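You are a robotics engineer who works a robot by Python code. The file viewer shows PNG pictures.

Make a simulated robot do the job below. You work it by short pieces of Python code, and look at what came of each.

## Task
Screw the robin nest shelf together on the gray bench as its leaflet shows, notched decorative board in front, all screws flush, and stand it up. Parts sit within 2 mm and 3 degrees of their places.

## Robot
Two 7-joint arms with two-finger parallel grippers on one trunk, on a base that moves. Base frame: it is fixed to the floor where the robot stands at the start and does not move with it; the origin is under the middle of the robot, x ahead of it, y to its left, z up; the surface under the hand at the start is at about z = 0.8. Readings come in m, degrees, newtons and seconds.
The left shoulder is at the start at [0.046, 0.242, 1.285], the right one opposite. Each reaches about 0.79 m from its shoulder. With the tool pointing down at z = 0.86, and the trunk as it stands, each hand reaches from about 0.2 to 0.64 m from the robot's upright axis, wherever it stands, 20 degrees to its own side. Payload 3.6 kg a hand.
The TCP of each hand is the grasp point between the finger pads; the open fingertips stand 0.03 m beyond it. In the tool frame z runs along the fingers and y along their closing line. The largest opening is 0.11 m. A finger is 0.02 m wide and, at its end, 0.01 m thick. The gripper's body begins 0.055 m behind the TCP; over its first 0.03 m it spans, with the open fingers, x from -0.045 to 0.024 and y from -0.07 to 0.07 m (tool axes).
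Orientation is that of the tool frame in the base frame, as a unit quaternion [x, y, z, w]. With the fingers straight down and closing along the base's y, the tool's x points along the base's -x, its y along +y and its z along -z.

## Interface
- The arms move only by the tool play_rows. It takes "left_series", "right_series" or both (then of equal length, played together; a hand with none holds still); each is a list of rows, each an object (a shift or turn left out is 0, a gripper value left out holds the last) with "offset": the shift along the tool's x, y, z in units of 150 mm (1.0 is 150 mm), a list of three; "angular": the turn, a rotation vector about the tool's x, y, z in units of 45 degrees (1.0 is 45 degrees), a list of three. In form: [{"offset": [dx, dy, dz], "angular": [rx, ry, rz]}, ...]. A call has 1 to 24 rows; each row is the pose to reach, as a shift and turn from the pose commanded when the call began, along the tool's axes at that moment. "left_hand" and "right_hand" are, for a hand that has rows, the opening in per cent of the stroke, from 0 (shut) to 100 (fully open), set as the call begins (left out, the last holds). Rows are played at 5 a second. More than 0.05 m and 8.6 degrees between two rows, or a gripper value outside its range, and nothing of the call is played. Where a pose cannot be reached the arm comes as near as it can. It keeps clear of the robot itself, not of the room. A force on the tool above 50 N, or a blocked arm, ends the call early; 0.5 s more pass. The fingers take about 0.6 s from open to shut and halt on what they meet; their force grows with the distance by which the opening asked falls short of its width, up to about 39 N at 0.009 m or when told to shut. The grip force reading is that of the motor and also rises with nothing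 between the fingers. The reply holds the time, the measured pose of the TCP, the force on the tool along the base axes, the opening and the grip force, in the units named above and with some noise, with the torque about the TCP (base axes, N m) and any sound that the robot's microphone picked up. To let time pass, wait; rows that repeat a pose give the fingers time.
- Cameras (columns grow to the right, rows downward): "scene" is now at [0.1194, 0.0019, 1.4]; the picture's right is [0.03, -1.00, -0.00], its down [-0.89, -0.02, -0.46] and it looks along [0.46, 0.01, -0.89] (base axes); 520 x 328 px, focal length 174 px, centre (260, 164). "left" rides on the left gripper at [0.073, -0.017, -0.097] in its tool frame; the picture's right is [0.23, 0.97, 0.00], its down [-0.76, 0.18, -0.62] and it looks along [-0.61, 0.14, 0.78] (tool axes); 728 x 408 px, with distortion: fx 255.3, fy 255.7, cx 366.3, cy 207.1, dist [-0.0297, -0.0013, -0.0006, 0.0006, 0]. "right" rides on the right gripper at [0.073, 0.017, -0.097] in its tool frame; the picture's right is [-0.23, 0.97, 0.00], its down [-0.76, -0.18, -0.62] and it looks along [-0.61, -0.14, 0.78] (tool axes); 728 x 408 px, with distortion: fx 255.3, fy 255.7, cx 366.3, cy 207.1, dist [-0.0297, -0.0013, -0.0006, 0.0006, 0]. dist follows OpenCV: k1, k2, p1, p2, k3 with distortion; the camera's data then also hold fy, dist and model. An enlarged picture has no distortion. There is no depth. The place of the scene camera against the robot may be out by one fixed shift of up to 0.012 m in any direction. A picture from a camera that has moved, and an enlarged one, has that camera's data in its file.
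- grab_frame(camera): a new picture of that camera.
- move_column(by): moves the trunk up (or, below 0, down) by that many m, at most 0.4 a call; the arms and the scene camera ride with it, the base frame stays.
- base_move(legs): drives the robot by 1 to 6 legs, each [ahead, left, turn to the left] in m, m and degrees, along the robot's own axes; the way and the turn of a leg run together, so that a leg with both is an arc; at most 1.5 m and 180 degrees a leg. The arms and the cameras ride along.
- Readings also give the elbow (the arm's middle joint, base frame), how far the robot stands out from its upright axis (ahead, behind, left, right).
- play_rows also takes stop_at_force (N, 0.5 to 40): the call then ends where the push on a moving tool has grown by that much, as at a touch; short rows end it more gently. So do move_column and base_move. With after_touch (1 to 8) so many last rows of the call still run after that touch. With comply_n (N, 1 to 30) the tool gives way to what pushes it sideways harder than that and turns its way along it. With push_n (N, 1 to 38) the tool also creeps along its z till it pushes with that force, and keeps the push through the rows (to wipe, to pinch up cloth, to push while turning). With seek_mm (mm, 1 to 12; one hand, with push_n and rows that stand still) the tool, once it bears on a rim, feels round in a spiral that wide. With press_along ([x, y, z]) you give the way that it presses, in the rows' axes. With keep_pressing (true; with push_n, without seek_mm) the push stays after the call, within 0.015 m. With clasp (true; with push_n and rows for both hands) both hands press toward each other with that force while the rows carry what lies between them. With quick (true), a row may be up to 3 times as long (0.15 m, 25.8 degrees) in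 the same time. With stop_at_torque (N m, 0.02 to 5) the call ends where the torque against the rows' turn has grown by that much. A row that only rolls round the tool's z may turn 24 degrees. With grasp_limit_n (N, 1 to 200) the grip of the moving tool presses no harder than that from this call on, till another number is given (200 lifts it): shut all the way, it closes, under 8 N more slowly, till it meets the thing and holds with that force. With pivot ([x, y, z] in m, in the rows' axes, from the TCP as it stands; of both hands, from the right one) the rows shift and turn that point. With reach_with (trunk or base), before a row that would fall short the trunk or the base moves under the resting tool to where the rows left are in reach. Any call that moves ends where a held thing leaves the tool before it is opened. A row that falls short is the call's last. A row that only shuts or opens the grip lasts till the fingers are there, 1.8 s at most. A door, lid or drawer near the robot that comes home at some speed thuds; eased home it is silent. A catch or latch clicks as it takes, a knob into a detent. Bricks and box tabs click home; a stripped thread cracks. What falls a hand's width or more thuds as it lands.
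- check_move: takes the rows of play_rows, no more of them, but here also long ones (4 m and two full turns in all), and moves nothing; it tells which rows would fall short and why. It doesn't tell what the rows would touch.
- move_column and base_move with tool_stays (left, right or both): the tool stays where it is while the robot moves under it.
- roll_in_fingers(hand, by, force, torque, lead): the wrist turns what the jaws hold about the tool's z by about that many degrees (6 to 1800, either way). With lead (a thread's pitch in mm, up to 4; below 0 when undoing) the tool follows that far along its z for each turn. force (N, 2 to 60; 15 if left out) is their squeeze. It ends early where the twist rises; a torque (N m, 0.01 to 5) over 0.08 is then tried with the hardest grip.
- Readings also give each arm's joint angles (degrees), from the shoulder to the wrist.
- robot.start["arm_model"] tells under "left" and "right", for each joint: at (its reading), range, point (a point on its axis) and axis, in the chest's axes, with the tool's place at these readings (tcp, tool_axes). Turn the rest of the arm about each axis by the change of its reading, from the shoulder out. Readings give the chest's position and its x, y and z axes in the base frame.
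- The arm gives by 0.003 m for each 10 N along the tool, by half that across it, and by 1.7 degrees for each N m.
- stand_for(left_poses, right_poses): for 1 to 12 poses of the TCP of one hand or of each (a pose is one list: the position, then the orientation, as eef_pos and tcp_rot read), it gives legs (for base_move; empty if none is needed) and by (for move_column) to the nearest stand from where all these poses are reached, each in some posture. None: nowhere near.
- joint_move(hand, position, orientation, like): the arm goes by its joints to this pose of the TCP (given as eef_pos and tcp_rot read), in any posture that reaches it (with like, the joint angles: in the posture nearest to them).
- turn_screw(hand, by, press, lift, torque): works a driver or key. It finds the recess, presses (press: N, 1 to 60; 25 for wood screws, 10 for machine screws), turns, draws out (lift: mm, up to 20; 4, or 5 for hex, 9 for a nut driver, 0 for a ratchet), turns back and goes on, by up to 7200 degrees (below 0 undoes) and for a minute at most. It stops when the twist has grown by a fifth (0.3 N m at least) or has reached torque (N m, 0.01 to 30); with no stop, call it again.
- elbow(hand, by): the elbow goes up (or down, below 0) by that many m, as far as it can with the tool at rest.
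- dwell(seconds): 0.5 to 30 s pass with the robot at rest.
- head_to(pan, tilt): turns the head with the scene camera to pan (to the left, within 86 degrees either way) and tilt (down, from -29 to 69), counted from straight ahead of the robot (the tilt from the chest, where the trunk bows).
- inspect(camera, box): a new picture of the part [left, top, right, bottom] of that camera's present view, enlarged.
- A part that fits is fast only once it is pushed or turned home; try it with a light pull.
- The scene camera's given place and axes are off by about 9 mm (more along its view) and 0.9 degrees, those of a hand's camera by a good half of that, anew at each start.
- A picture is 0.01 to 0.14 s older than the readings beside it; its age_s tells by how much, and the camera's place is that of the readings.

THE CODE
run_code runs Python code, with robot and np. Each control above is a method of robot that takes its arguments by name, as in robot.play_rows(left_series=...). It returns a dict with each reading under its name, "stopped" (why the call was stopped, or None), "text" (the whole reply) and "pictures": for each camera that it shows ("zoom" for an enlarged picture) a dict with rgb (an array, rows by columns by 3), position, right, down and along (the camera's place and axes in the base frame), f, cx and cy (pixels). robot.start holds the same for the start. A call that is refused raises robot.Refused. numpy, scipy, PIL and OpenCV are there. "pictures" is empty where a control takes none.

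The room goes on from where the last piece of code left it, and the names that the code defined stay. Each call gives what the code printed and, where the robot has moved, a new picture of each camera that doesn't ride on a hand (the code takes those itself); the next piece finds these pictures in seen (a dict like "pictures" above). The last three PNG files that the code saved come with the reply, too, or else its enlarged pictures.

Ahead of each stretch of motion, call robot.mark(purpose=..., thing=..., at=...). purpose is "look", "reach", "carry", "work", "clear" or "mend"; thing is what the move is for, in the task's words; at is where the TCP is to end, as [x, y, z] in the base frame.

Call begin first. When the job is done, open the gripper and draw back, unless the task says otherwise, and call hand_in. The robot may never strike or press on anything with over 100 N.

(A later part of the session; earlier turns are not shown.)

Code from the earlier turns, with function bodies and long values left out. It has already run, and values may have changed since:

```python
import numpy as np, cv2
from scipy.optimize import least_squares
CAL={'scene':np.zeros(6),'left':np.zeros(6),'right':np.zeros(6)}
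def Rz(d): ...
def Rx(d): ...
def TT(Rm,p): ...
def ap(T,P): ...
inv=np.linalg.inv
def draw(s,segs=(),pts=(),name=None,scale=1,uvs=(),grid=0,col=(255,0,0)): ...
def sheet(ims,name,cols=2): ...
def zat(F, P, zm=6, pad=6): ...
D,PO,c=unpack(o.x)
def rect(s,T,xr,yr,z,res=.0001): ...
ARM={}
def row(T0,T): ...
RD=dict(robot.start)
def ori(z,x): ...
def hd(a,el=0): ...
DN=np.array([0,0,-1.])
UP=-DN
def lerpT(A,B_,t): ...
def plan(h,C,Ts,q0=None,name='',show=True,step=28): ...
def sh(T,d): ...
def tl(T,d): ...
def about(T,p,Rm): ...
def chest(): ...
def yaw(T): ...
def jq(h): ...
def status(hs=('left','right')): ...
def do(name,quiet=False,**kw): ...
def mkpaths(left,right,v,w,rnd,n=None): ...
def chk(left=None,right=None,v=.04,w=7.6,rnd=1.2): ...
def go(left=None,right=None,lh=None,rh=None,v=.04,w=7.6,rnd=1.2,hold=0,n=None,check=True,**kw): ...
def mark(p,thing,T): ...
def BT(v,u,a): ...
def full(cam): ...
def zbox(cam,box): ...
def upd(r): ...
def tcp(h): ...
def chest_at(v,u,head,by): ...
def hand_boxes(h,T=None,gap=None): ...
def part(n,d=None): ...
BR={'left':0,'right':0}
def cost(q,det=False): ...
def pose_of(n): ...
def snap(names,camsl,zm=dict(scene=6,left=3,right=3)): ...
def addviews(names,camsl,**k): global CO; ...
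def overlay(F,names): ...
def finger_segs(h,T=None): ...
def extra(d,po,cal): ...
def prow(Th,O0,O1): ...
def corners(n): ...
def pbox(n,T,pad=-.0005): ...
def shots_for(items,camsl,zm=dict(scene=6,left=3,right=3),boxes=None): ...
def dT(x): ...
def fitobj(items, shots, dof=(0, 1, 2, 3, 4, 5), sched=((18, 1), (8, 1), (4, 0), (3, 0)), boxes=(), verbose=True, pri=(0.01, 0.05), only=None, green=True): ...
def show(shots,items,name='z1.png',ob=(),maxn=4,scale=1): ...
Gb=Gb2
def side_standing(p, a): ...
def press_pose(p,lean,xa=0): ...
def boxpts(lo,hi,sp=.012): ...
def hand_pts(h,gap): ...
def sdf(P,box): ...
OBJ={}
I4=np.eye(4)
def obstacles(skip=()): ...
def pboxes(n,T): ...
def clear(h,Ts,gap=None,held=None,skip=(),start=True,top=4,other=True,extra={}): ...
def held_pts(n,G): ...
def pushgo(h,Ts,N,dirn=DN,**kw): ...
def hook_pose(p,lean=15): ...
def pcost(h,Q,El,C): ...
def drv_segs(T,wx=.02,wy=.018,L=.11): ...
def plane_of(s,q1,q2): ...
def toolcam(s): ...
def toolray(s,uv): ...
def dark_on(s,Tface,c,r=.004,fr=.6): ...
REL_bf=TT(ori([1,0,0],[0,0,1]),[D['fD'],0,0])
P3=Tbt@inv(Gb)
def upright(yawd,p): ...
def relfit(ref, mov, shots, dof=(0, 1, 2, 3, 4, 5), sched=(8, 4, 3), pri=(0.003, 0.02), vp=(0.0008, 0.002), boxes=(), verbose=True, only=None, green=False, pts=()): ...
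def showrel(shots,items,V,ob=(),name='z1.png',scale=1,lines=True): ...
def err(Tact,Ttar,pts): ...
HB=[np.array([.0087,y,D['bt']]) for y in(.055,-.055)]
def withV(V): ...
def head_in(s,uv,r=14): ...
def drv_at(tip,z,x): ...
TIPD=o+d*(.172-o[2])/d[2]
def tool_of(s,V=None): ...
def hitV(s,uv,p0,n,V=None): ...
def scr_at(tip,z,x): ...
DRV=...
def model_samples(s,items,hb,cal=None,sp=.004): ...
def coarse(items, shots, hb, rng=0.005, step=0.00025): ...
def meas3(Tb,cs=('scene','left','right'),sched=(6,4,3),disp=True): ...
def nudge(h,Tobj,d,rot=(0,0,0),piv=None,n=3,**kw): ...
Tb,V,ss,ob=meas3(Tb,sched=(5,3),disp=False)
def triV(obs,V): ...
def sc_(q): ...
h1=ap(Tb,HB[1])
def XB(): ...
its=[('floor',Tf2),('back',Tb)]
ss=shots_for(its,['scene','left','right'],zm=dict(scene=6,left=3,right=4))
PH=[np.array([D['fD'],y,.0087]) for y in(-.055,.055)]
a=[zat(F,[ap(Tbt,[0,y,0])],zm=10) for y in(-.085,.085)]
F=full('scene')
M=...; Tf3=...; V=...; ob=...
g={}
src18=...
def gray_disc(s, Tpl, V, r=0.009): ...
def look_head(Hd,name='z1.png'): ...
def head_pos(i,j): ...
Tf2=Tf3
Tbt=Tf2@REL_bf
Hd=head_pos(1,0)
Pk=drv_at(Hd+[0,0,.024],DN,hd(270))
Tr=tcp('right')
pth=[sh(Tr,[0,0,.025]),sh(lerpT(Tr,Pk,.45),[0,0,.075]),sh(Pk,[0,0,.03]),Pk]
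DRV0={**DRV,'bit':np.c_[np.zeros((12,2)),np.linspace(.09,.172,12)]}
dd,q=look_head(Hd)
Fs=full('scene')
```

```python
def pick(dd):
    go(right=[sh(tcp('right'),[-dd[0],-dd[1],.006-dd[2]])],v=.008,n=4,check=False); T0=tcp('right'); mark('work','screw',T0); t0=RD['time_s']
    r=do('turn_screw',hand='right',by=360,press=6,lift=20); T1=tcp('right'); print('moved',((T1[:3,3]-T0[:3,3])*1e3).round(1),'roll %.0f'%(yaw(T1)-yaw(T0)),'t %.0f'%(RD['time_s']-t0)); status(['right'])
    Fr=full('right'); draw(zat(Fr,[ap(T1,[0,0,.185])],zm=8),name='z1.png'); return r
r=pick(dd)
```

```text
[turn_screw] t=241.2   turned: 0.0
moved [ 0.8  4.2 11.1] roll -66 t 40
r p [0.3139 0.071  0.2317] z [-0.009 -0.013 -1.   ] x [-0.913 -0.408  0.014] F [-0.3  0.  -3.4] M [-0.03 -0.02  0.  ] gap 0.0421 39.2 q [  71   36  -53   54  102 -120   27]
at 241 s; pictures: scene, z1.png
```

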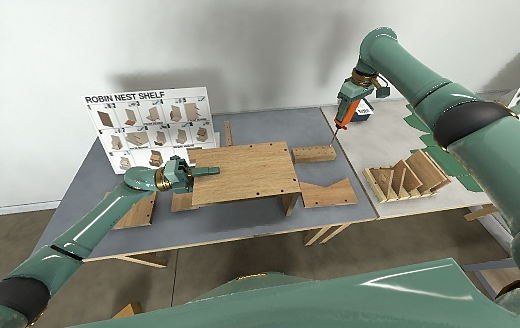

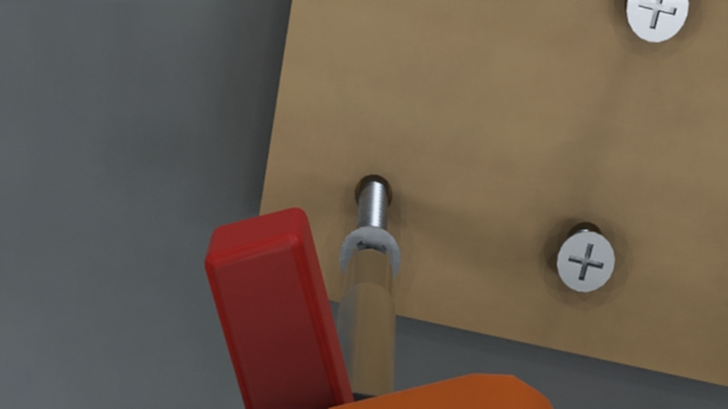

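```python
STIP=np.array([-.0018,0,.2066])
def scr_at(tip,z,x): Rm=ori(z,x); return TT(Rm,np.array(tip)-Rm@STIP)
def XB(): return [(tcp('right'),[-.026,-.025,-.05],[.04,.025,.1]),(tcp('right'),[-.008,-.007,.1],[.006,.007,.21])]
h2=ap(Tb,HB[0]); Tr=tcp('right'); Ho=scr_at(h2+[0,0,.018],DN,hd(260))
pth=[sh(Tr,[0,0,.035]),sh(lerpT(Tr,Ho,.15),[0,0,.1]),sh(lerpT(Tr,Ho,.55),[0,0,.11]),sh(Ho,[0,0,.012]),Ho]
clear('right',pth,held=DRV,skip=('block',)); mark('carry','screw',Ho); go(right=pth,rnd=.8); status()
its=[('floor',Tf2),('back',Tb)]; ss=shots_for(its,['scene','right'],zm=dict(scene=6,left=3,right=4))
M,ob,V=relfit([('back',Tb)],[('floor',Tf2)],ss,sched=(5,4,3),pri=(.0005,.01)); err(M@Tf2,Tb@inv(REL_bf),PH)
Fr=full('right'); Fs=full('scene'); Tr=tcp('right'); s=zat(Fr,[ap(Tr,[0,0,.205])],zm=14); s2=zat(Fs,[ap(Tr,[0,0,.205])],zm=14)
sheet([draw(s,scale=1),draw(s2,scale=1.24)],'z1.png')
```

```text
clear r ['bit-back 15@1.00', 'bit-bench 22@0.00', 'bit-apron 22@0.00', 'bit-floor 32@1.00']
l p [0.1394 0.5494 0.1856] z [ 0.005 -1.    -0.006] x [1.    0.005 0.001] F [ 0.9 -0.9  0.7] M [-0.71  0.06  0.05] gap 0.0173 38.8 q [ 23  34 -38  86 -69  73 -28]
r p [0.0878 0.3123 0.4169] z [-0.006  0.005 -1.   ] x [-0.175 -0.985 -0.003] F [-0.2  0.8 -3.9] M [-0.03 -0.03  0.01] gap 0.0421 39.3 q [ 103   40  -77  121  152 -128   49]
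rel 568 med mm 0.04 inl 0.95 sd [0.5 0.5 1.  6.2 7.1 5.2] {'right': [-1.3, -0.1, 1.8, -0.2, -0.8, 0.2], 'scene': [-0.8, 0.5, 0.8, 0.2, 1.0, 1.3]}
off mm [[-0.2, 0.4, -0.4], [-0.2, 0.2, 0.0]] rot deg [ 0.12 -0.22 -0.1 ]
at 244 s; pictures: scene, z1.png
```

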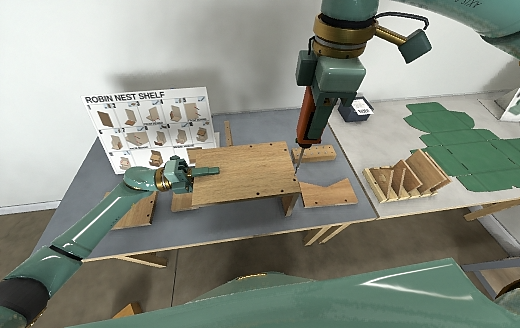

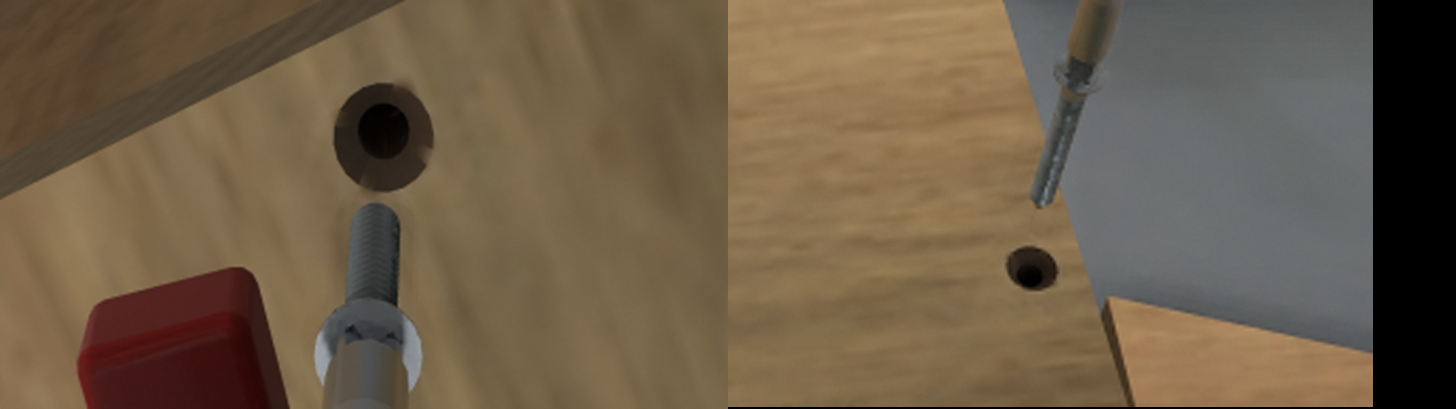

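```python
def aim(tipq,holeq,axis,s,s2,V,gap=.004,bias=(0,0,0)):
    Pt,e=triV([(s,tipq[0]),(s2,sc_(tipq[1]))],V); Ph,e2=triV([(s,holeq[0]),(s2,sc_(holeq[1]))],V); Tt=tool_of(s,V)
    print('tip-hole mm',((Pt-Ph)*1e3).round(1),e,e2,'tip in tool',ap(inv(Tt),Pt).round(4)); return Ph-Pt-np.array(axis)*gap+bias
d=aim([(376,219),(1040,208)],[(383,137),(1031,268)],DN,s,s2,V,bias=(0,.0002,0))
go(right=[sh(tcp('right'),d)],v=.008,n=4,check=False); status(['right'])
Fr=full('right'); Fs=full('scene'); Tr=tcp('right'); s=zat(Fr,[ap(Tr,[0,0,.205])],zm=14); s2=zat(Fs,[ap(Tr,[0,0,.205])],zm=14)
sheet([draw(s,scale=1),draw(s2,scale=1.24)],'z1.png')
```

```text
tip-hole mm [ 1.   1.6 17.9] [0.2, 0.2] [0.12, 0.12] tip in tool [-0.0019  0.0002  0.2072]
r p [0.0859 0.3089 0.4008] z [-0.006  0.002 -1.   ] x [-0.175 -0.985 -0.001] F [-0.7 -0.1 -3.4] M [-0.01  0.03  0.02] gap 0.0421 39.1 q [ 101   40  -78  122  149 -126   49]
at 246 s; pictures: scene, z1.png
```

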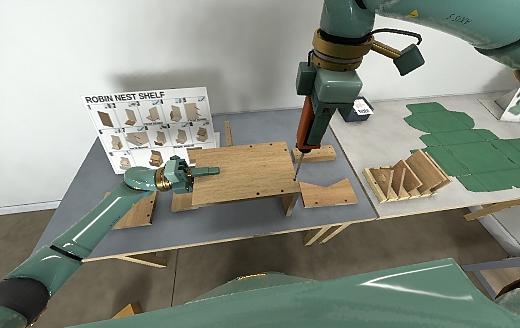

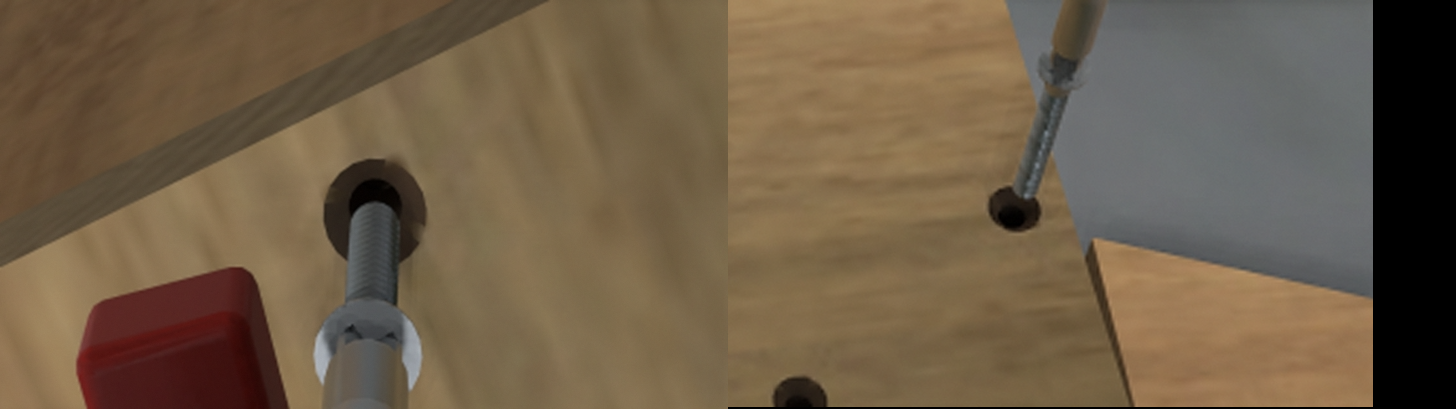

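```python
def drive(press=25,lift=12):
    T0=tcp('right'); mark('work','screw',tl(T0,[0,0,.038])); t0=RD['time_s']
    r=do('turn_screw',hand='right',by=7200,press=press,lift=lift); status(); print('moved (tool)',((inv(T0)@tcp('right'))[:3,3]*1e3).round(1),'t %.0f'%(RD['time_s']-t0))
    Fr=full('right'); Fs=full('scene'); P=ap(tcp('right'),TIPD); s=zat(Fr,[P],zm=10); s2=zat(Fs,[P],zm=14); sheet([s.rgb,draw(s2,scale=1.24)],'z1.png'); return r
r=drive()
```

```text
[turn_screw] t=276.8 STOP: the driver has come to a stand: the screw is home, or wants a harder push turned: 0.0 | stopped: the driver has come to a stand: the screw is home, or wants a harder push
l p [0.139  0.5487 0.1879] z [ 0.004 -1.    -0.006] x [1.    0.004 0.002] F [1.  0.5 0.5] M [-0.7   0.07  0.  ] gap 0.0173 38.9 q [ 23  34 -38  86 -69  73 -28]
r p [0.0867 0.3125 0.3622] z [ 0.    -0.006 -1.   ] x [-0.153 -0.988  0.006] F [-0.  -0.5 -3. ] M [-0.03 -0.06  0.  ] gap 0.0421 39.2 q [  96   41  -79  124  141 -123   47]
moved (tool) [-3.7 -0.4 38.6] t 31
at 277 s; pictures: scene, z1.png
```

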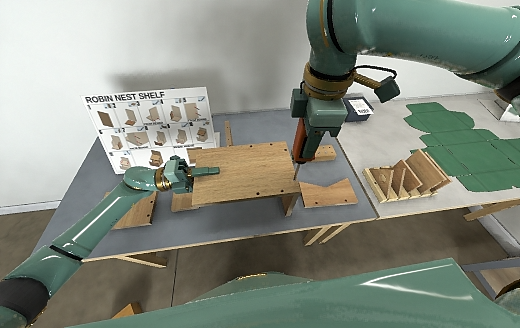

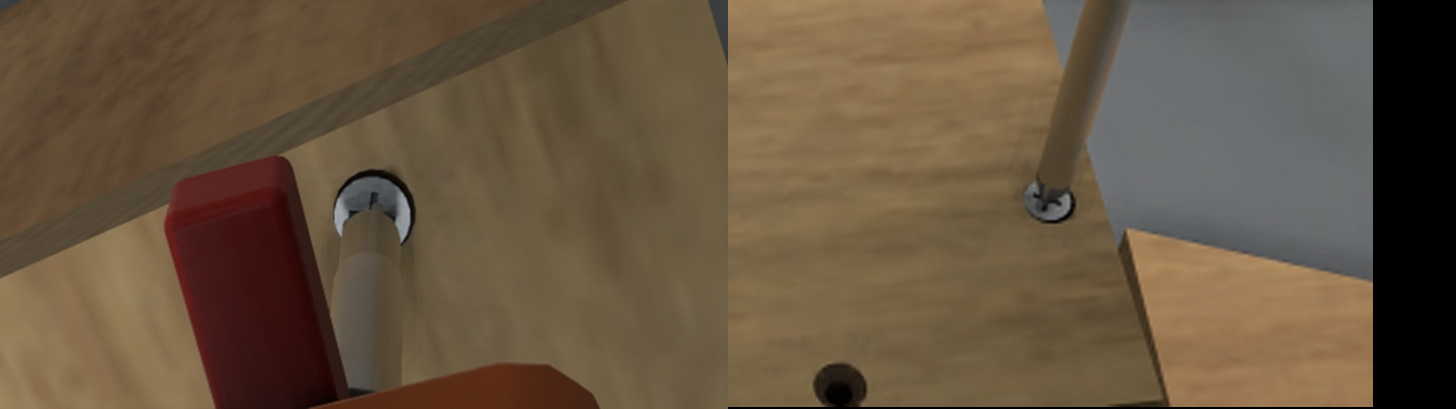

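```python
import inspect as _ins, os
status()
Fs=full('scene'); Fl=full('left'); Fr=full('right')
import cv2
save_=lambda im,n: cv2.imwrite(n,im[...,::-1])
z=zbox('scene',[130,60,390,224])
save_(z.rgb,'z1.png'); save_(Fl.rgb,'z2.png'); save_(Fr.rgb,'z3.png')
print(z.rgb.shape); print({k:(v[:3,3].round(3)) for k,v in OBJ.items()}); print(D)
print('Gb',Gb.round(4)); print('REL',REL_bf.round(4)); print('P3',P3.round(3)); print('Tb',Tb.round(4)); print('Tf2',Tf2.round(4))
```

```text
l p [0.139  0.5487 0.1879] z [ 0.004 -1.    -0.006] x [1.    0.004 0.002] F [1.  0.5 0.5] M [-0.7   0.07  0.  ] gap 0.0173 38.9 q [ 23  34 -38  86 -69  73 -28]
r p [0.0867 0.3125 0.3622] z [ 0.    -0.006 -1.   ] x [-0.153 -0.988  0.006] F [-0.  -0.5 -3. ] M [-0.03 -0.06  0.  ] gap 0.0421 39.2 q [  96   41  -79  124  141 -123   47]
(328, 520, 3)
{'floor': array([ 0.142,  0.307, -0.   ]), 'roof': array([0.082, 0.879, 0.   ]), 'sA': array([0.12 , 0.627, 0.   ]), 'front': array([0.065, 0.15 , 0.   ]), 'block': array([0.267, 0.057, 0.   ]), 'sB': array([0.397, 0.507, 0.   ]), 'back': array([0.142, 0.305, 0.173])}
{'bW': np.float64(0.18512234374228023), 'bH': np.float64(0.28521557117499785), 'fW': 0.185, 'fD': np.float64(0.17345319575895285), 'rW': np.float64(0.1850610460149151), 'rD': np.float64(0.14010160191446128), 'sH': np.float64(0.15990708300592377), 'sh': np.float64(0.12209937633103224), 'sD': np.float64(0.09485896721820869), 'nW': np.float64(0.19787505145075446), 'nH': np.float64(0.10258857337826507), 'nh': np.float64(0.06773713425982475), 'kD': np.float64(0.06004915976830832), 'kL': np.float64(0.1801596663552177), 'bt': 0.0174, 'ft': 0.0174, 'rt': 0.0174, 'st': 0.0174, 'nt': 0.0174, 'kt': np.float64(0.03387398669250542), 'z0': np.float64(0.0002895863939811774)}
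Gb [[ 0.0004 -1.      0.003  -0.0018]
 [ 0.0058  0.003   1.     -0.0116]
 [-1.     -0.0004  0.0058  0.2451]
 [ 0.      0.      0.      1.    ]]
REL [[ 0.      0.      1.      0.1735]
 [ 0.     -1.      0.      0.    ]
 [ 1.      0.      0.      0.    ]
 [ 0.      0.      0.      1.    ]]
P3 [[ 1.    -0.003  0.002  0.143]
 [ 0.002  0.006 -1.     0.55 ]
 [ 0.003  1.     0.006  0.184]
 [ 0.     0.     0.     1.   ]]
Tb [[-0.0012 -1.      0.0005  0.142 ]
 [ 1.     -0.0012 -0.004   0.3055]
 [ 0.004   0.0005  1.      0.1733]
 [ 0.      0.      0.      1.    ]]
Tf2 [[ 0.001   1.      0.0035  0.1421]
 [-0.0052 -0.0035  1.      0.3066]
 [ 1.     -0.001   0.0052 -0.0003]
 [ 0.      0.      0.      1.    ]]
at 277 s; pictures: z1.png, z2.png, z3.png
```

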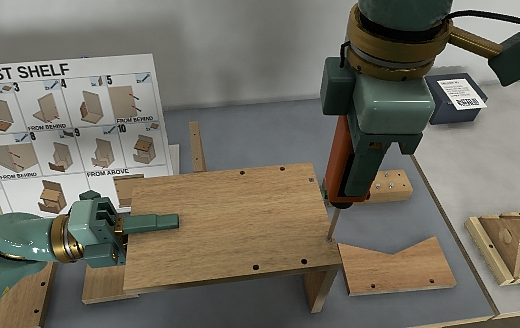

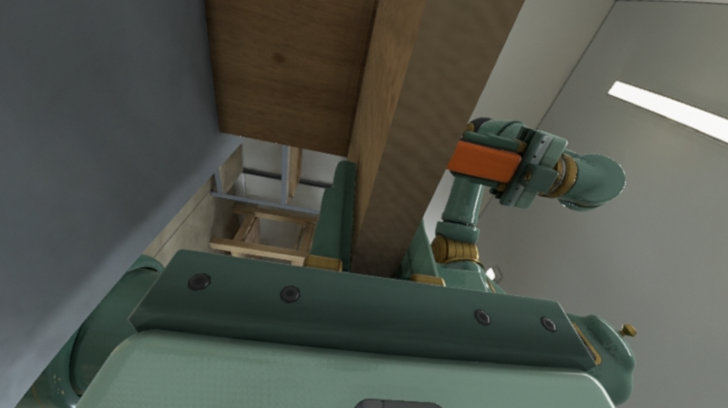

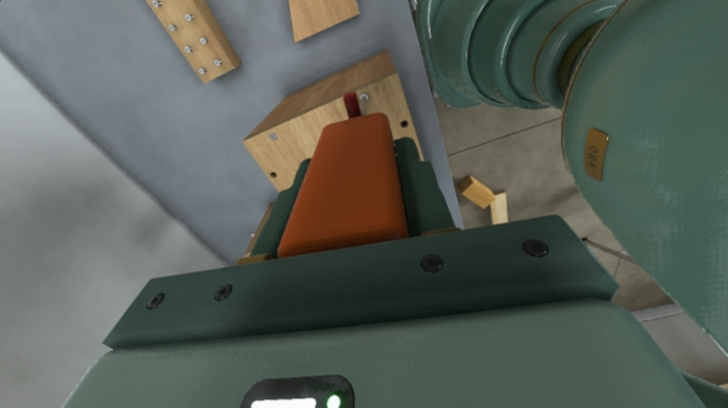

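```python
z1=zbox('scene',[120,85,205,140]); z2=zbox('scene',[140,120,225,175])
save_(cv2.resize(z1.rgb,None,fx=2,fy=2,interpolation=cv2.INTER_CUBIC),'z1.png'); save_(cv2.resize(z2.rgb,None,fx=2,fy=2,interpolation=cv2.INTER_CUBIC),'z2.png')
print(sorted(os.listdir('.')))
```

```text
['.link', '.mark', '.new', '.shown', 'kin.py', 'l.png', 'mot.py', 'n.png', 'now.json', 'pics', 'printed.txt', 'r.png', 'vis.py', 'z1.png', 'z2.png', 'z3.png']
at 277 s; pictures: z1.png, z2.png
```

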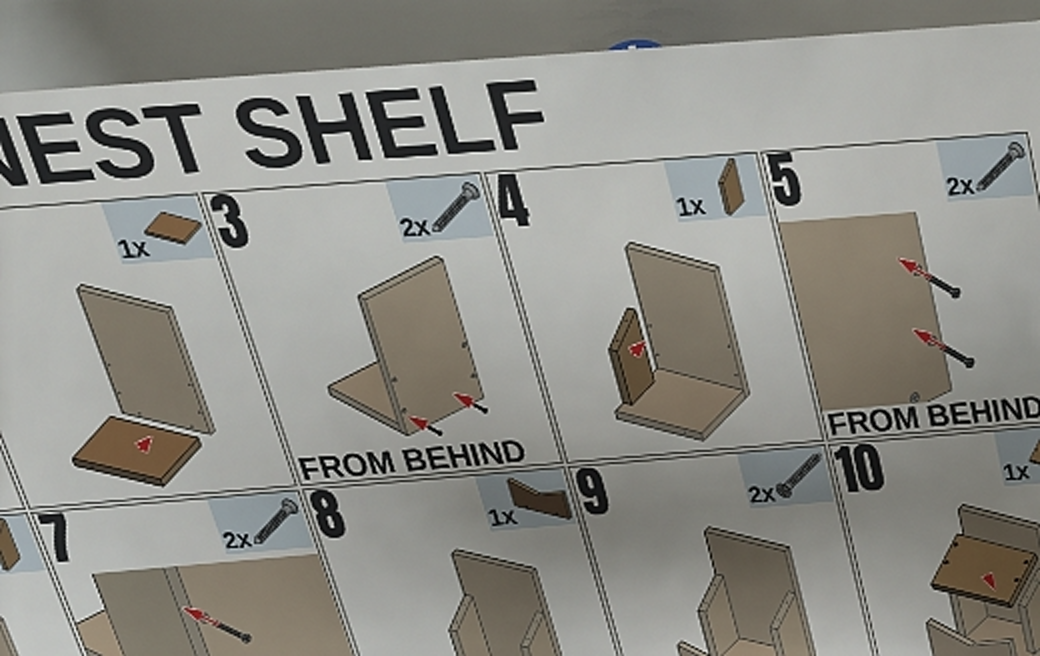

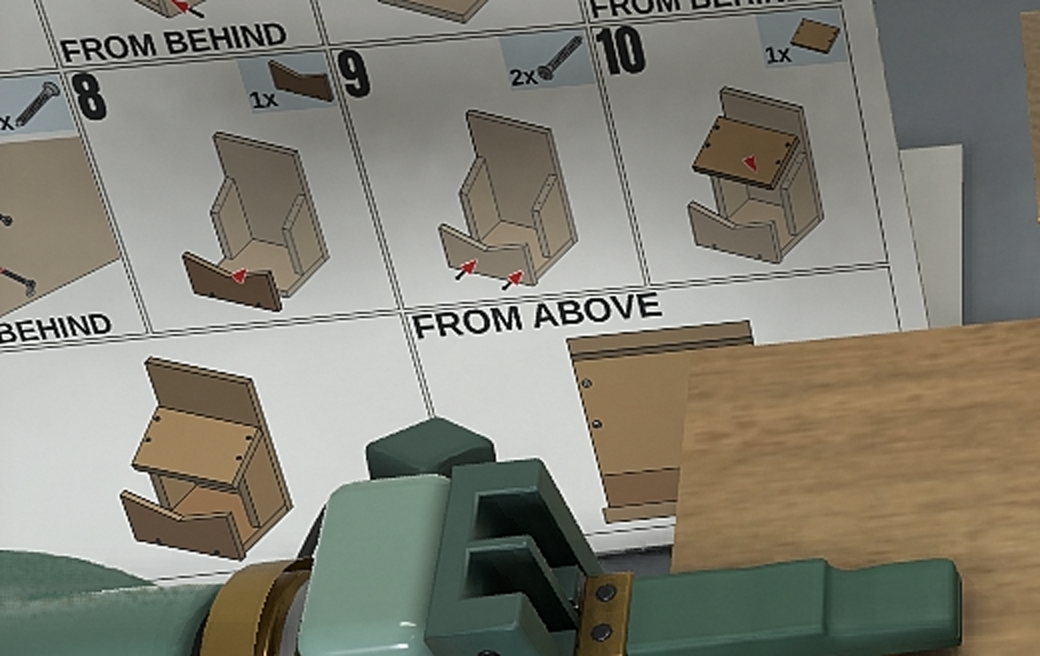

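```python
print(r['text'][:600] if isinstance(r,dict) else type(r))
print(ARM['left']['rng'].T, ARM['left']['pt'].round(3))
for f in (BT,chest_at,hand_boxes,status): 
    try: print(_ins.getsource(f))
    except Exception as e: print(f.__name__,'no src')
for n in('sA','sB'): print(n,OBJ[n].round(4))
print(corners('sA').round(4)); print(corners('back').round(4)); print(corners('floor').round(4)); print(len(part('sA')),part('sA')[0])
print(chest().round(3), RD['trunk travel'] if 'trunk travel' in RD else [k for k in RD])
```

```text
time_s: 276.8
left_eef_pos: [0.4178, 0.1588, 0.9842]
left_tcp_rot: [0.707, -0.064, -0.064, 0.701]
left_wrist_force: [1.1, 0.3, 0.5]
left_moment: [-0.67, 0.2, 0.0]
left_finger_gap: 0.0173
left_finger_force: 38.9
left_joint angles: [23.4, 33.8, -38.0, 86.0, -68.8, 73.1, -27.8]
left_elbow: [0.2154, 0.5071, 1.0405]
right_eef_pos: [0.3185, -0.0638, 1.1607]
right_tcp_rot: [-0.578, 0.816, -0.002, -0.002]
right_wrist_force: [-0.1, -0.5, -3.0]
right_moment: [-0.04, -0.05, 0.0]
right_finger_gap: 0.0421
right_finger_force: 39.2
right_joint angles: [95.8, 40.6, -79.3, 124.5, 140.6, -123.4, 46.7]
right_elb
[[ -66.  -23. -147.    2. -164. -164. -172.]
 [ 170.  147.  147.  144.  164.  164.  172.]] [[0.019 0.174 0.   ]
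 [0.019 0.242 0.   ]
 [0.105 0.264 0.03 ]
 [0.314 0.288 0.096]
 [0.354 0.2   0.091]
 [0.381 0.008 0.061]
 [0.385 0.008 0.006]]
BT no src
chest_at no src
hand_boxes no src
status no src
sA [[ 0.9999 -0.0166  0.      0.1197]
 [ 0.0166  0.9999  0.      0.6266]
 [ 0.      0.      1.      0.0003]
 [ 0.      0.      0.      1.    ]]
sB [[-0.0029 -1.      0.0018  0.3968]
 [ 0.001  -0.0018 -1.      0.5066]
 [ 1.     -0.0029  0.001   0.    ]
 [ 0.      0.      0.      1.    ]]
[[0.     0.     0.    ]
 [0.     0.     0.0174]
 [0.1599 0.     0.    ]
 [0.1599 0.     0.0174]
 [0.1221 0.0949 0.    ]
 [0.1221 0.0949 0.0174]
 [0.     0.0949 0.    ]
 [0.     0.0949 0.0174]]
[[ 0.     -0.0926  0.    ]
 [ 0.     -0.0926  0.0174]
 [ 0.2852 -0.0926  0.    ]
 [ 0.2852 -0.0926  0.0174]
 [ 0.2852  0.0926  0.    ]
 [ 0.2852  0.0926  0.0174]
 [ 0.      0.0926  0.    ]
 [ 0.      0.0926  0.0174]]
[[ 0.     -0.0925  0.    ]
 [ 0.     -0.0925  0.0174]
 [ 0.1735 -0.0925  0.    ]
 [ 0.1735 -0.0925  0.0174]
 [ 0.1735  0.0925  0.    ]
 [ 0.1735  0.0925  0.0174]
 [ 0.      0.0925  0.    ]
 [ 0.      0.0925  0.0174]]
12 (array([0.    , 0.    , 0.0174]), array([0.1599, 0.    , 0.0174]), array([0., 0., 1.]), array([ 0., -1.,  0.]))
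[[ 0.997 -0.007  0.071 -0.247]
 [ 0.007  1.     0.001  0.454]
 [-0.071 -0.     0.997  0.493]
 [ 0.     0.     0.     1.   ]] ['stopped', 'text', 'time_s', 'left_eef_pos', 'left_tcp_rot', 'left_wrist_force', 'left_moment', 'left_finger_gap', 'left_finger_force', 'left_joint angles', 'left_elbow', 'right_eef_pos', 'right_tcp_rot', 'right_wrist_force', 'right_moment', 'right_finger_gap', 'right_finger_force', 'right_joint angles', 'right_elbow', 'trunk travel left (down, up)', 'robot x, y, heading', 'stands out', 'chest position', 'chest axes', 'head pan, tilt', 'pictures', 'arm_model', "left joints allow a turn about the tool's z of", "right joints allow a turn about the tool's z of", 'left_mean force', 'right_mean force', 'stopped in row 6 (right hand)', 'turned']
at 277 s; pictures: none, as the robot has not moved
```

```python
print(r['text'][-700:])
sD=float(D['sD'])
def side_edge(vb,uc,a=0): # side on its front edge, bottom end at vb, mid-plane at uc
    return TT(Rz(a),[vb,uc,0])@TT(np.array([[1,0,0],[0,0,1],[0,-1,0.]]),[0,-.0087,sD])
U1=.28; U2=U1+.1677
lam=np.radians(20); GA=TT(ori([np.sin(lam),0,-np.cos(lam)],[np.cos(lam),0,np.sin(lam)]),[.0031,sD/2,.0336])   # TCP in side A
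TA0=OBJ['sA']@GA; TA1=side_edge(-.027,U2)@GA
Lpark=upright(-90,[.225,.345,.245])
U=[about(P3,[0,.322,0],Rx(a)) for a in(20,40)]
seqL=U+[TT(Rx(65)@P3[:3,:3],[.14,.42,.3]),upright(-10,[.15,.39,.275]),upright(-60,[.18,.36,.27]),sh(Lpark,[0,0,.012]),Lpark]
BR['left']=0; C0=chest()
p=plan('left',C0,[tcp('left')]+seqL,jq('left'),'park L'); print(p[::4].round(0))
for by in(0,-.06,-.1):
    C=chest_at(-.272,.455,.5,by); print('by',by)
    p1=plan('left',C,[Lpark,sh(Lpark,[0,0,.085]),TT(TA0[:3,:3],[.08,.62,.2]),tl(TA0,[0,0,-.04]),TA0,sh(TA0,[0,0,.03]),sh(TA1,[0.03,.1,.06]),sh(TA1,[0,0,.015]),TA1,tl(TA1,[0,0,-.04])],p[-1],'side A')
    if p1 is not None: print(p1[::5].round(0))
```

```text
ht_eef_pos: [0.3185, -0.0638, 1.1607]
right_tcp_rot: [-0.578, 0.816, -0.002, -0.002]
right_wrist_force: [-0.1, -0.5, -3.0]
right_moment: [-0.04, -0.05, 0.0]
right_finger_gap: 0.0421
right_finger_force: 39.2
right_joint angles: [95.8, 40.6, -79.3, 124.5, 140.6, -123.4, 46.7]
right_elbow: [0.2163, -0.3271, 1.3011]
trunk travel left (down, up): [-0.403, 0.36]
robot x, y, heading: [-0.005, 0.1423, -10.1]
stands out: [0.515, 0.326, 0.479, 0.489]
chest position: [0.0198, 0.1364, 1.2906]
chest axes: [[0.9817, -0.1763, -0.0715], [0.1768, 0.9843, 0.0], [0.0703, -0.0126, 0.9974]]
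head pan, tilt: [-8.0, 55.0]
turned: 0.0
stopped: the driver has come to a stand: the screw is home, or wants a harder push
park L       l [ 23  34 -38  86 -69  73 -28] -> [  87  -16  -90   45 -129  105  -62] cost 58 marg 7 elb [-0.12  0.86  0.24] [0.06 0.58 0.46] wr(ch) [ 0.47 -0.11 -0.02]
[[  23.   34.  -38.   86.  -69.   73.  -28.]
 [  33.   30.  -41.  104. -103.   67.   16.]
 [  54.   17.  -57.  103. -129.   79.   45.]
 [  76.   19.  -73.  104. -129.   95.   51.]
 [  90.    1.  -90.   83. -129.  108.   38.]
 [  90.   -4.  -90.   75. -128.  108.    5.]
 [  89.   -9.  -90.   63. -128.  107.  -30.]
 [  87.  -16.  -90.   45. -129.  105.  -62.]]
by 0
side A       l [  88  -17  -90   44 -129  105  -63] -> [  20   43  -89   92   18   45 -109] cost 10253 marg 2 elb [0.06 0.58 0.45] [-0.17  0.89  0.25] wr(ch) [ 0.18  0.23 -0.43]
[[  88.  -17.  -90.   44. -129.  105.  -63.]
 [ 109.   -3. -109.   73.  -97.   87.  -29.]
 [ 113.   18. -120.  113.  104.  -68. -104.]
 [  92.   43. -114.  136.   77.  -92.  -51.]
 [  72.   49. -112.  117.   54.  -74.  -69.]
 [  63.   52. -103.  116.   52.  -66.  -77.]
 [  47.   63.  -94.  118.   39.  -16.  -92.]
 [  35.   59.  -95.  106.   24.   36. -101.]
 [  22.   39.  -89.   95.   25.   38. -111.]]
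by -0.06
side A l no solution at 15 / 44 [0.08 0.62 0.2 ] L=0.248
by -0.1
side A l no solution at 15 / 44 [0.08 0.62 0.2 ] L=0.234
at 277 s; pictures: none, as the robot has not moved
```

```python
for (bv,bu,ba,by) in((-.272,.455,.5,0),(-.272,.455,.5,-.06),(-.30,.40,0,-.06),(-.30,.40,0,0)):
    C=chest_at(bv,bu,ba,by); print('base',bv,bu,ba,by)
    for br in(1,):
        BR['left']=br
        p1=plan('left',C,[sh(Lpark,[0,0,.075]),TT(Rz(-45)@ori(DN,hd(0)),[.2,.52,.31]),TT(TA0[:3,:3],[.17,.66,.16]),tl(TA0,[0,0,-.04]),TA0],None,'to A')
        p2=plan('left',C,[TA0,sh(TA0,[0,0,.03]),sh(TA1,[0.03,.08,.05]),sh(TA1,[0,0,.015]),TA1,tl(TA1,[0,0,-.04])],None if p1 is None else p1[-1],'side A')
        if p2 is not None: print(p2[::4].round(0))
BR['left']=0
```

```text
base -0.272 0.455 0.5 0
to A         l [ 101  -17  -99   45 -110  105  -63] -> [ -1   1  -6 108 147 101 -24] cost 10323 marg 4 elb [0.06 0.58 0.52] [-0.23  0.7   0.17] wr(ch) [ 0.33  0.22 -0.25]
side A       l [ -1   1  -6 108 147 101 -24] -> [-22  13 -16  92 -85  67 -50] cost 10383 marg 3 elb [-0.23  0.7   0.17] [-0.34  0.76  0.2 ] wr(ch) [ 0.18  0.23 -0.43]
[[  -1.    1.   -6.  108.  147.  101.  -24.]
 [  -4.   -3.    2.  117.  157.  109.  -33.]
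 [ -11.   25.  -11.  117. -144.   72.    1.]
 [ -19.   16.   -5.  108. -109.   70.  -24.]
 [ -20.   12.  -13.   98.  -91.   68.  -40.]
 [ -20.   12.  -18.   91.  -85.   64.  -49.]]
base -0.272 0.455 0.5 -0.06
to A         l [ 109  -15  -93   49 -114  114  -64] -> [  94   42 -134  121 -162   65   86] cost 38 marg 2 elb [0.07 0.59 0.49] [0.03 0.89 0.4 ] wr(ch) [ 0.31  0.22 -0.18]
side A       l [  94   42 -134  121 -162   65   86] -> [-26  16 -15 109 -88  61 -38] cost 36 marg 2 elb [0.03 0.89 0.4 ] [-0.36  0.78  0.16] wr(ch) [ 0.18  0.23 -0.36]
[[  94.   42. -134.  121. -162.   65.   86.]
 [  61.   60.  -91.  129. -160.   68.   63.]
 [  11.   60.  -43.  130. -138.   43.   47.]
 [ -17.   37.  -16.  122.  -95.   47.   -6.]
 [ -22.   21.  -18.  114.  -87.   55.  -27.]
 [ -24.   15.  -18.  108.  -89.   58.  -36.]]
base -0.3 0.4 0 -0.06
to A         l [ 109   -6  -93   55 -115  114  -67] -> [  83   57 -117  116 -157   64   64] cost 20 marg 7 elb [0.06 0.58 0.49] [-0.06  0.89  0.37] wr(ch) [ 0.34  0.27 -0.18]
side A       l [  83   57 -117  116 -157   64   64] -> [-23  20  -8 106 -85  68 -39] cost 23 marg 7 elb [-0.06  0.89  0.37] [-0.36  0.74  0.16] wr(ch) [ 0.2   0.29 -0.36]
[[  83.   57. -117.  116. -157.   64.   64.]
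 [  54.   67.  -79.  123. -148.   62.   50.]
 [   1.   61.  -25.  123. -118.   46.   24.]
 [ -16.   40.   -8.  116.  -86.   55.  -14.]
 [ -20.   25.  -10.  111.  -82.   62.  -29.]
 [ -22.   19.  -11.  106.  -85.   65.  -37.]]
base -0.3 0.4 0 0
to A         l [  99   -7  -94   51 -118  109  -67] -> [  71   51 -114  103 -159   57   66] cost 23 marg 5 elb [0.05 0.57 0.51] [-0.06  0.87  0.39] wr(ch) [ 0.35  0.27 -0.25]
side A       l [  71   51 -114  103 -159   57   66] -> [-18  21 -15  89 -77  69 -51] cost 23 marg 5 elb [-0.06  0.87  0.39] [-0.34  0.75  0.2 ] wr(ch) [ 0.2   0.29 -0.43]
[[  71.   51. -114.  103. -159.   57.   66.]
 [  44.   61.  -77.  111. -150.   55.   49.]
 [   3.   54.  -32.  110. -114.   43.   14.]
 [ -13.   35.  -13.  102.  -83.   58.  -27.]
 [ -15.   24.  -16.   95.  -75.   65.  -43.]
 [ -17.   18.  -15.   89.  -80.   69.  -49.]]
at 277 s; pictures: none, as the robot has not moved
```

```python
def chkraw(h,Ts,C=None):
    M=I4 if C is None else chest()@inv(C)
    t=robot.check_move(**{h+'_series':[row(tcp(h),M@T) for T in Ts]})['text']; return t[:700]
TB1=TT(ori(hd(0,-80),hd(180)),[.33,.498,.118])
TB1b=TT(Rz(90)@TB1[:3,:3],[.1,.58,.118])
TB2=TT(ori(hd(-90,-10),UP),[.1,.62,.085]); 
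TB3=TT(ori(hd(180,-80),hd(0)),[.055,U1,.075])
TL1=TT(ori(hd(-90,-30),UP),[.225,.4075,.19]); TL2=TT(ori(hd(-120),hd(-30)),[.166,U2-.021,.1037])
c1=U+[TT(Rx(65)@P3[:3,:3],[.14,.42,.3]),upright(-10,[.15,.39,.275]),upright(-60,[.18,.36,.27]),Lpark]
c2=[sh(Lpark,[0,0,.075]),TT(Rz(-45)@ori(DN,hd(0)),[.2,.52,.31]),TT(TA0[:3,:3],[.17,.66,.16]),TA0,sh(TA0,[0,0,.03]),sh(TA1,[0.03,.08,.05]),TA1,tl(TA1,[0,0,-.04])]
print(chkraw('left',c1)); print(chkraw('left',c1+c2))
for b in((-.272,.40,0,0),(-.272,.40,0,-.06),(-.272,.455,0,-.06)):
    print(b,chkraw('left',c1+c2,chest_at(*b)))
```

```text
left hand would fall short: row 5 (row 5: the arm would meet the other arm; short by 0.005 m and 6.0 degrees; another posture of the arm reaches the last pose; with reach_with the robot looks for a place from which the rows are in reach)
left hand would fall short: row 5 (row 5: the arm would meet the other arm; short by 0.005 m and 6.0 degrees; another posture of the arm reaches the last pose; with reach_with the robot looks for a place from which the rows are in reach)
(-0.272, 0.4, 0, 0) every row is in reach
(-0.272, 0.4, 0, -0.06) every row is in reach
(-0.272, 0.455, 0, -0.06) left hand would fall short: row 4, 5 (row 4: the arm would meet the other arm; short by 0.004 m and 3.0 degrees; another posture of the arm reaches the last pose; with reach_with the robot looks for a place from which the rows are in reach)
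at 277 s; pictures: scene
```

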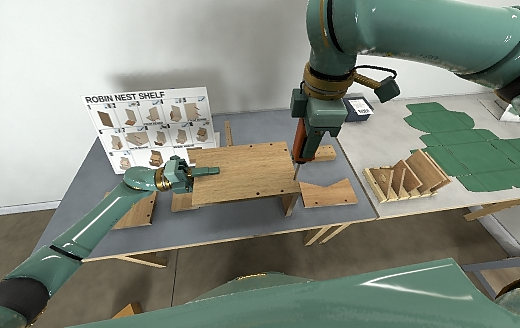

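```python
T=tcp('right'); Tpark=drv_at([.235,.10,.20],DN,hd(270))
path=[sh(T,[0,0,.035]),sh(lerpT(T,Tpark,.5),[0,0,.03]),Tpark]
print(chk(right=path)); 
mark('clear','electric driver',Tpark); go(right=path,v=.035); status()
Fs=full('scene'); Fr=full('right')
Ph=[ap(Tb,[.0087,y,.0174]) for y in(-.055,.055)]
ims=[zat(Fs,[p],zm=14).rgb for p in Ph]+[zat(Fr,[p],zm=14).rgb for p in Ph]
sheet(ims,'z1.png'); save_(Fr.rgb,'z2.png')
```

```text
every row is in reach
l p [0.1391 0.5487 0.1877] z [ 0.004 -1.    -0.006] x [1.    0.004 0.002] F [-0.4  0.5  1.7] M [-0.72  0.08 -0.03] gap 0.0173 39.0 q [ 24  34 -38  86 -69  73 -28]
r p [0.2335 0.0969 0.372 ] z [-0.003  0.003 -1.   ] x [ 0.006 -1.    -0.003] F [ 0.2  0.1 -3.8] M [-0.01 -0.01  0.  ] gap 0.0421 39.1 q [  86   53  -65   86  137 -139   -6]
at 280 s; pictures: scene, z1.png, z2.png
```

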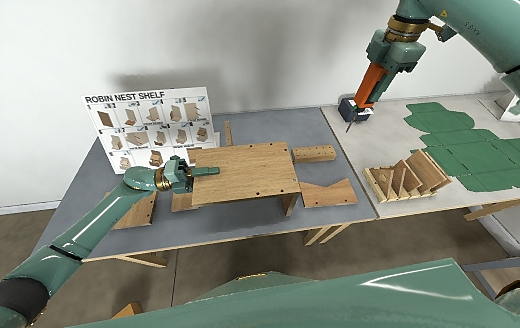

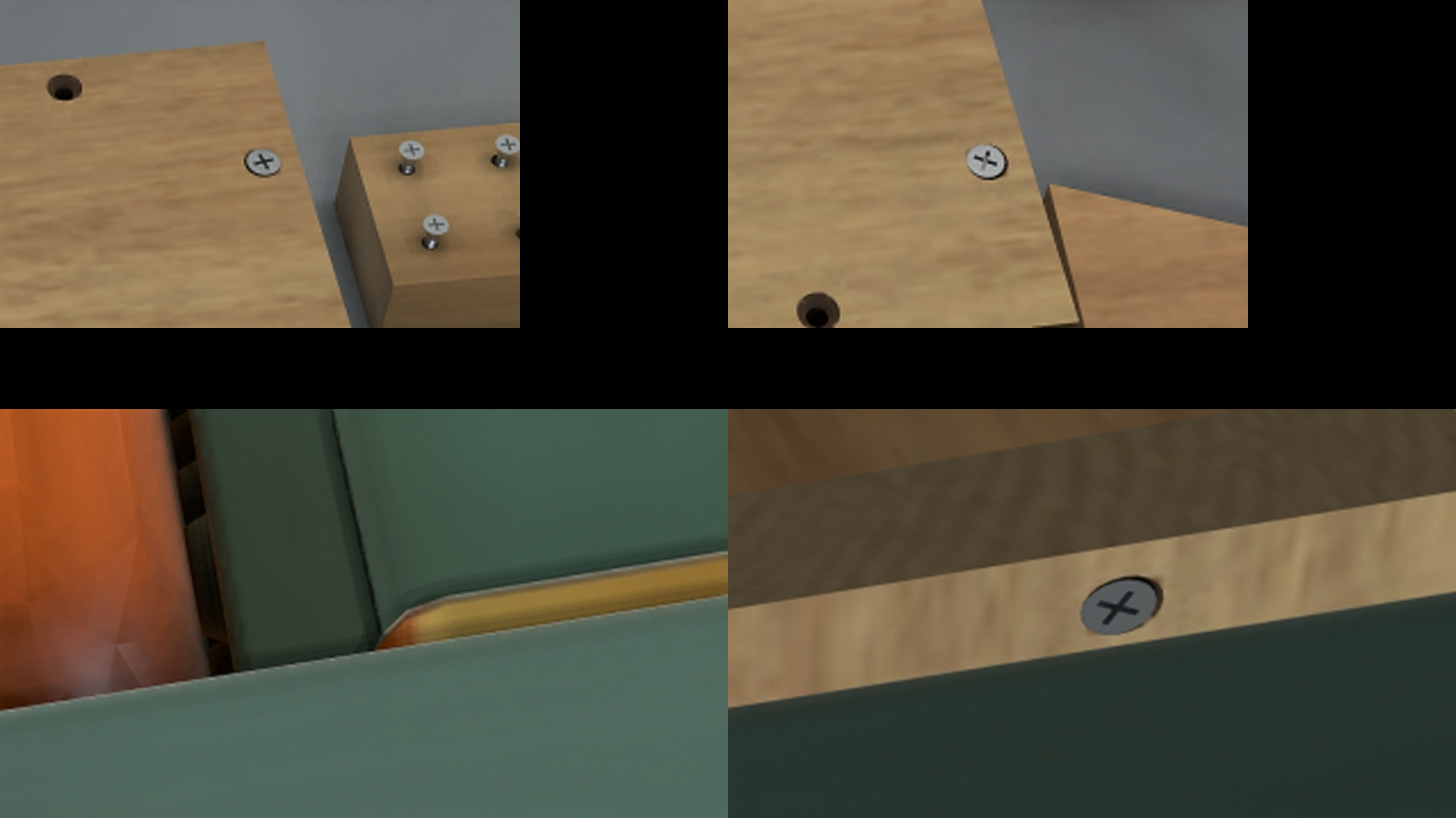

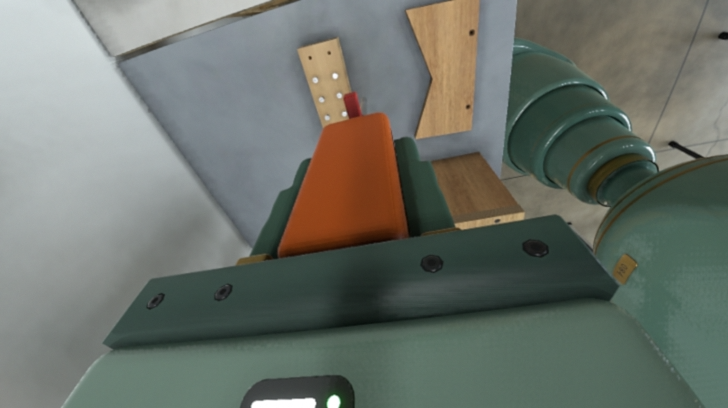

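```python
P4=tcp('left'); Gf=Gb@inv(REL_bf)
HL={'back':held_pts('back',Gb),'floor':held_pts('floor',Gf)}
def uprightG(a,p): # L upright, the back's rear face normal heading a-90
    Rb=np.c_[UP,np.cross(hd(a-90),UP),hd(a-90)]; return TT(Rb@Gb[:3,:3].T,p)
Lpark=uprightG(-90,[.225,.347,.2451]); print((Lpark@Gb).round(4))
U=[sh(about(P4,[0,.305,0],Rx(a)),[0,0,l]) for a,l in((15,-.001),(30,.002))]
seqL=U+[TT(Rx(52)@P4[:3,:3],[.135,.365,.322]),TT(Rz(-10)@Rx(75)@P4[:3,:3],[.125,.345,.305]),uprightG(-45,[.12,.34,.275]),uprightG(-85,[.15,.345,.268]),sh(Lpark,[0,0,.018]),sh(Lpark,[0,0,.006])]
print(chk(left=seqL))
clear('left',seqL,held=HL,skip=('back','floor'),top=8)
clear('left',seqL[2:],held=HL,skip=('back','floor'),top=4,start=False)
for T in mkpaths(seqL,None,.03,6,1.2)['left']: print(round(ap(T,HL['floor'])[:,2].min()*1e3),end=' ')
```

```text
[[-0.     -0.     -1.      0.2352]
 [-0.      1.      0.      0.3486]
 [ 1.     -0.      0.     -0.0001]
 [ 0.      0.      0.      1.    ]]
every row is in reach
clear l ['floor-bench -2@0.08', 'floor-apron -2@0.08', 'back-bench 6@1.00', 'back-apron 6@1.00', 'floor-sB 10@0.83', 'back-front 11@0.88', 'floor-front 15@0.87', 'floor-block 19@1.00']
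clear l ['floor-bench 6@1.00', 'floor-apron 6@1.00', 'back-bench 6@1.00', 'back-apron 6@1.00']
0 -1 -1 -1 0 1 2 3 7 10 12 11 13 17 20 21 21 22 24 26 28 29 28 27 26 25 24 23 21 18 13 6
at 280 s; pictures: scene
```

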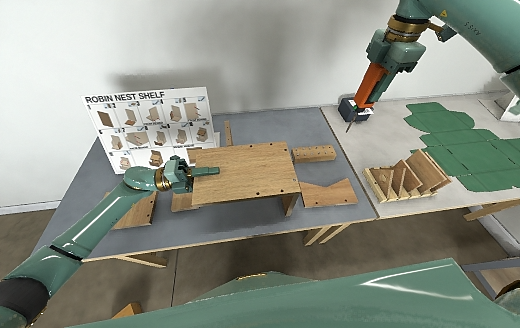

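```python
seqL=U+[TT(Rx(52)@P4[:3,:3],[.13,.365,.322]),TT(Rz(-10)@Rx(75)@P4[:3,:3],[.115,.345,.31]),uprightG(-45,[.10,.34,.283]),uprightG(-87,[.13,.345,.277]),sh(Lpark,[0,0,.022]),sh(Lpark,[0,0,.012])]
clear('left',seqL[2:],held=HL,skip=('back','floor'),top=6,start=False)
mark('carry','back and floor',Lpark); r=go(left=seqL,v=.032,w=6.5); status()
Tb=tcp('left')@Gb; Tf2=tcp('left')@Gf; err(Tb,Lpark@Gb,[[0,-.09,0],[0,.09,0],[0,0,-.173]])
items=[('back',Tb),('floor',Tf2)]
S=shots_for(items,['scene']); M,ob=fitobj(items,S,sched=((12,0),(6,0),(3,0))); show(S,[(n,M@T) for n,T in items],ob=ob)
err(M@Tb,Lpark@Gb,[[0,-.09,0],[0,.09,0],[0,0,-.173]])
```

```text
clear l ['floor-bench 12@1.00', 'floor-apron 12@1.00', 'back-bench 12@1.00', 'back-apron 12@1.00', 'back-front 15@0.89', 'floor-front 16@0.86']
l p [0.2252 0.3455 0.2485] z [-0.003  0.015 -1.   ] x [-0.007 -1.    -0.015] F [-1.9 -1.2 -0.9] M [-0.45 -0.17 -0.17] gap 0.0173 39.1 q [  95  -18 -106   43 -108   96  -60]
r p [0.2332 0.0965 0.372 ] z [-0.003  0.004 -1.   ] x [ 0.006 -1.    -0.004] F [ 0.1  0.2 -3.6] M [-0.01 -0.02  0.02] gap 0.0421 38.7 q [  86   53  -65   86  137 -139   -6]
off mm [[0.7, 2.3, 2.1], [1.4, 2.3, 4.8], [1.0, 1.6, 4.0]] rot deg [ 0.89 -0.18 -0.22]
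fit ['back', 'floor'] 136 med mm 0.03 inl 0.96 d [ 0.9 -0.1 -1. ] [-0.01  0.35 -0.3 ] sd [ 4.4  2.3  6.6  6.5 11.8  6.5]
off mm [[0.7, 2.4, 1.3], [2.3, 2.3, 4.0], [1.5, 0.8, 2.1]] rot deg [ 0.87  0.16 -0.52]
at 287 s; pictures: scene, z1.png
```

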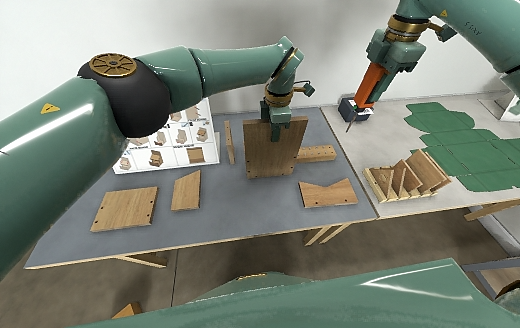

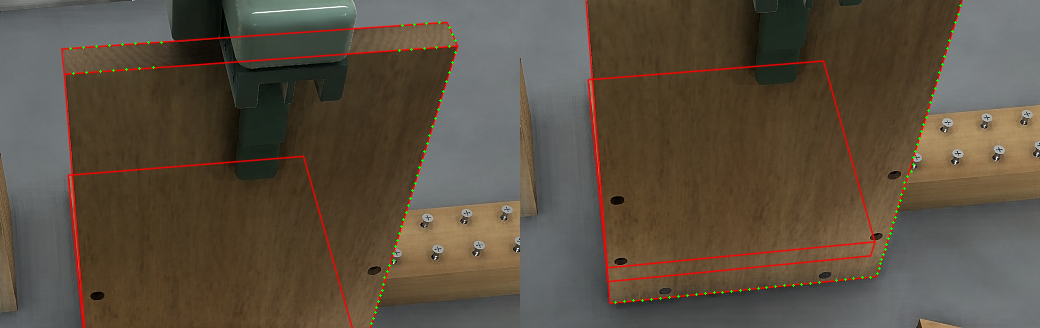

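```python
def go(left=None,right=None,lh=None,rh=None,v=.04,w=7.6,rnd=1.2,hold=0,n=None,check=True,pre=0,**kw):
    if check:
        t=chk(left,right,v,w,rnd)
        if 'every row is in reach' not in t: raise RuntimeError(t)
    S=mkpaths(left,right,v,w,rnd,n); S={h:[tcp(h)]*pre+P+[P[-1]]*hold for h,P in S.items()}; N=len(next(iter(S.values()))); nc=-(-N//24); cuts=np.linspace(0,N,nc+1).round().astype(int)
    ref={h:tcp(h) for h in S}
    for a,b in zip(cuts[:-1],cuts[1:]):
        k=dict(kw)
        for h,P in S.items(): k[h+'_series']=[row(ref[h],T) for T in P[a:b]]; ref[h]=P[b-1]
        if lh is not None: k['left_hand']=lh
        if rh is not None: k['right_hand']=rh
        if b<N:
            r=robot.play_rows(**k)
            if r['stopped']: upd(r); print('STOP',r['stopped']); return r
        else: r=do('play_rows',**k)
    return r
SS=[];it=[]
for n in('sA','front','sB','block'):
    S=shots_for([(n,OBJ[n])],['scene']); M,ob=fitobj([(n,OBJ[n])],S,dof=(0,1,5),sched=((12,0),(6,0),(3,0))); it.append((n,M@OBJ[n])); SS+=S[:1]
show(SS,it)
TA0=dict(it)['sA']@GA
path=[sh(tcp('left'),[0,0,.08]),TT(Rz(-45)@ori(DN,hd(0)),[.2,.52,.31]),TT(TA0[:3,:3],[.15,.66,.17]),tl(TA0,[0,0,-.05])]
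print(chkraw('left',path+[TA0,sh(TA0,[0,0,.03]),sh(TA1,[0.03,.08,.05]),TA1,tl(TA1,[0,0,-.04])]))
```

```text
fit ['sA'] 127 med mm 0.09 inl 0.90 d [ 1.5 -0.6  0. ] [ 0.    0.   -0.05] sd [0.2 0.1 2.7]
fit ['front'] 157 med mm 0.12 inl 0.94 d [ 1.4 -0.2  0. ] [ 0.    0.   -0.03] sd [0.1 0.2 2.1]
fit ['sB'] 46 med mm 0.05 inl 1.00 d [ 1.3 -0.8  0. ] [0.   0.   0.08] sd [0.6 0.2 6.3]
fit ['block'] 109 med mm 0.05 inl 0.89 d [ 1.2 -1.2  0. ] [ 0.   0.  -0.1] sd [0.2 0.3 3.2]
every row is in reach
at 287 s; pictures: scene, z1.png
```

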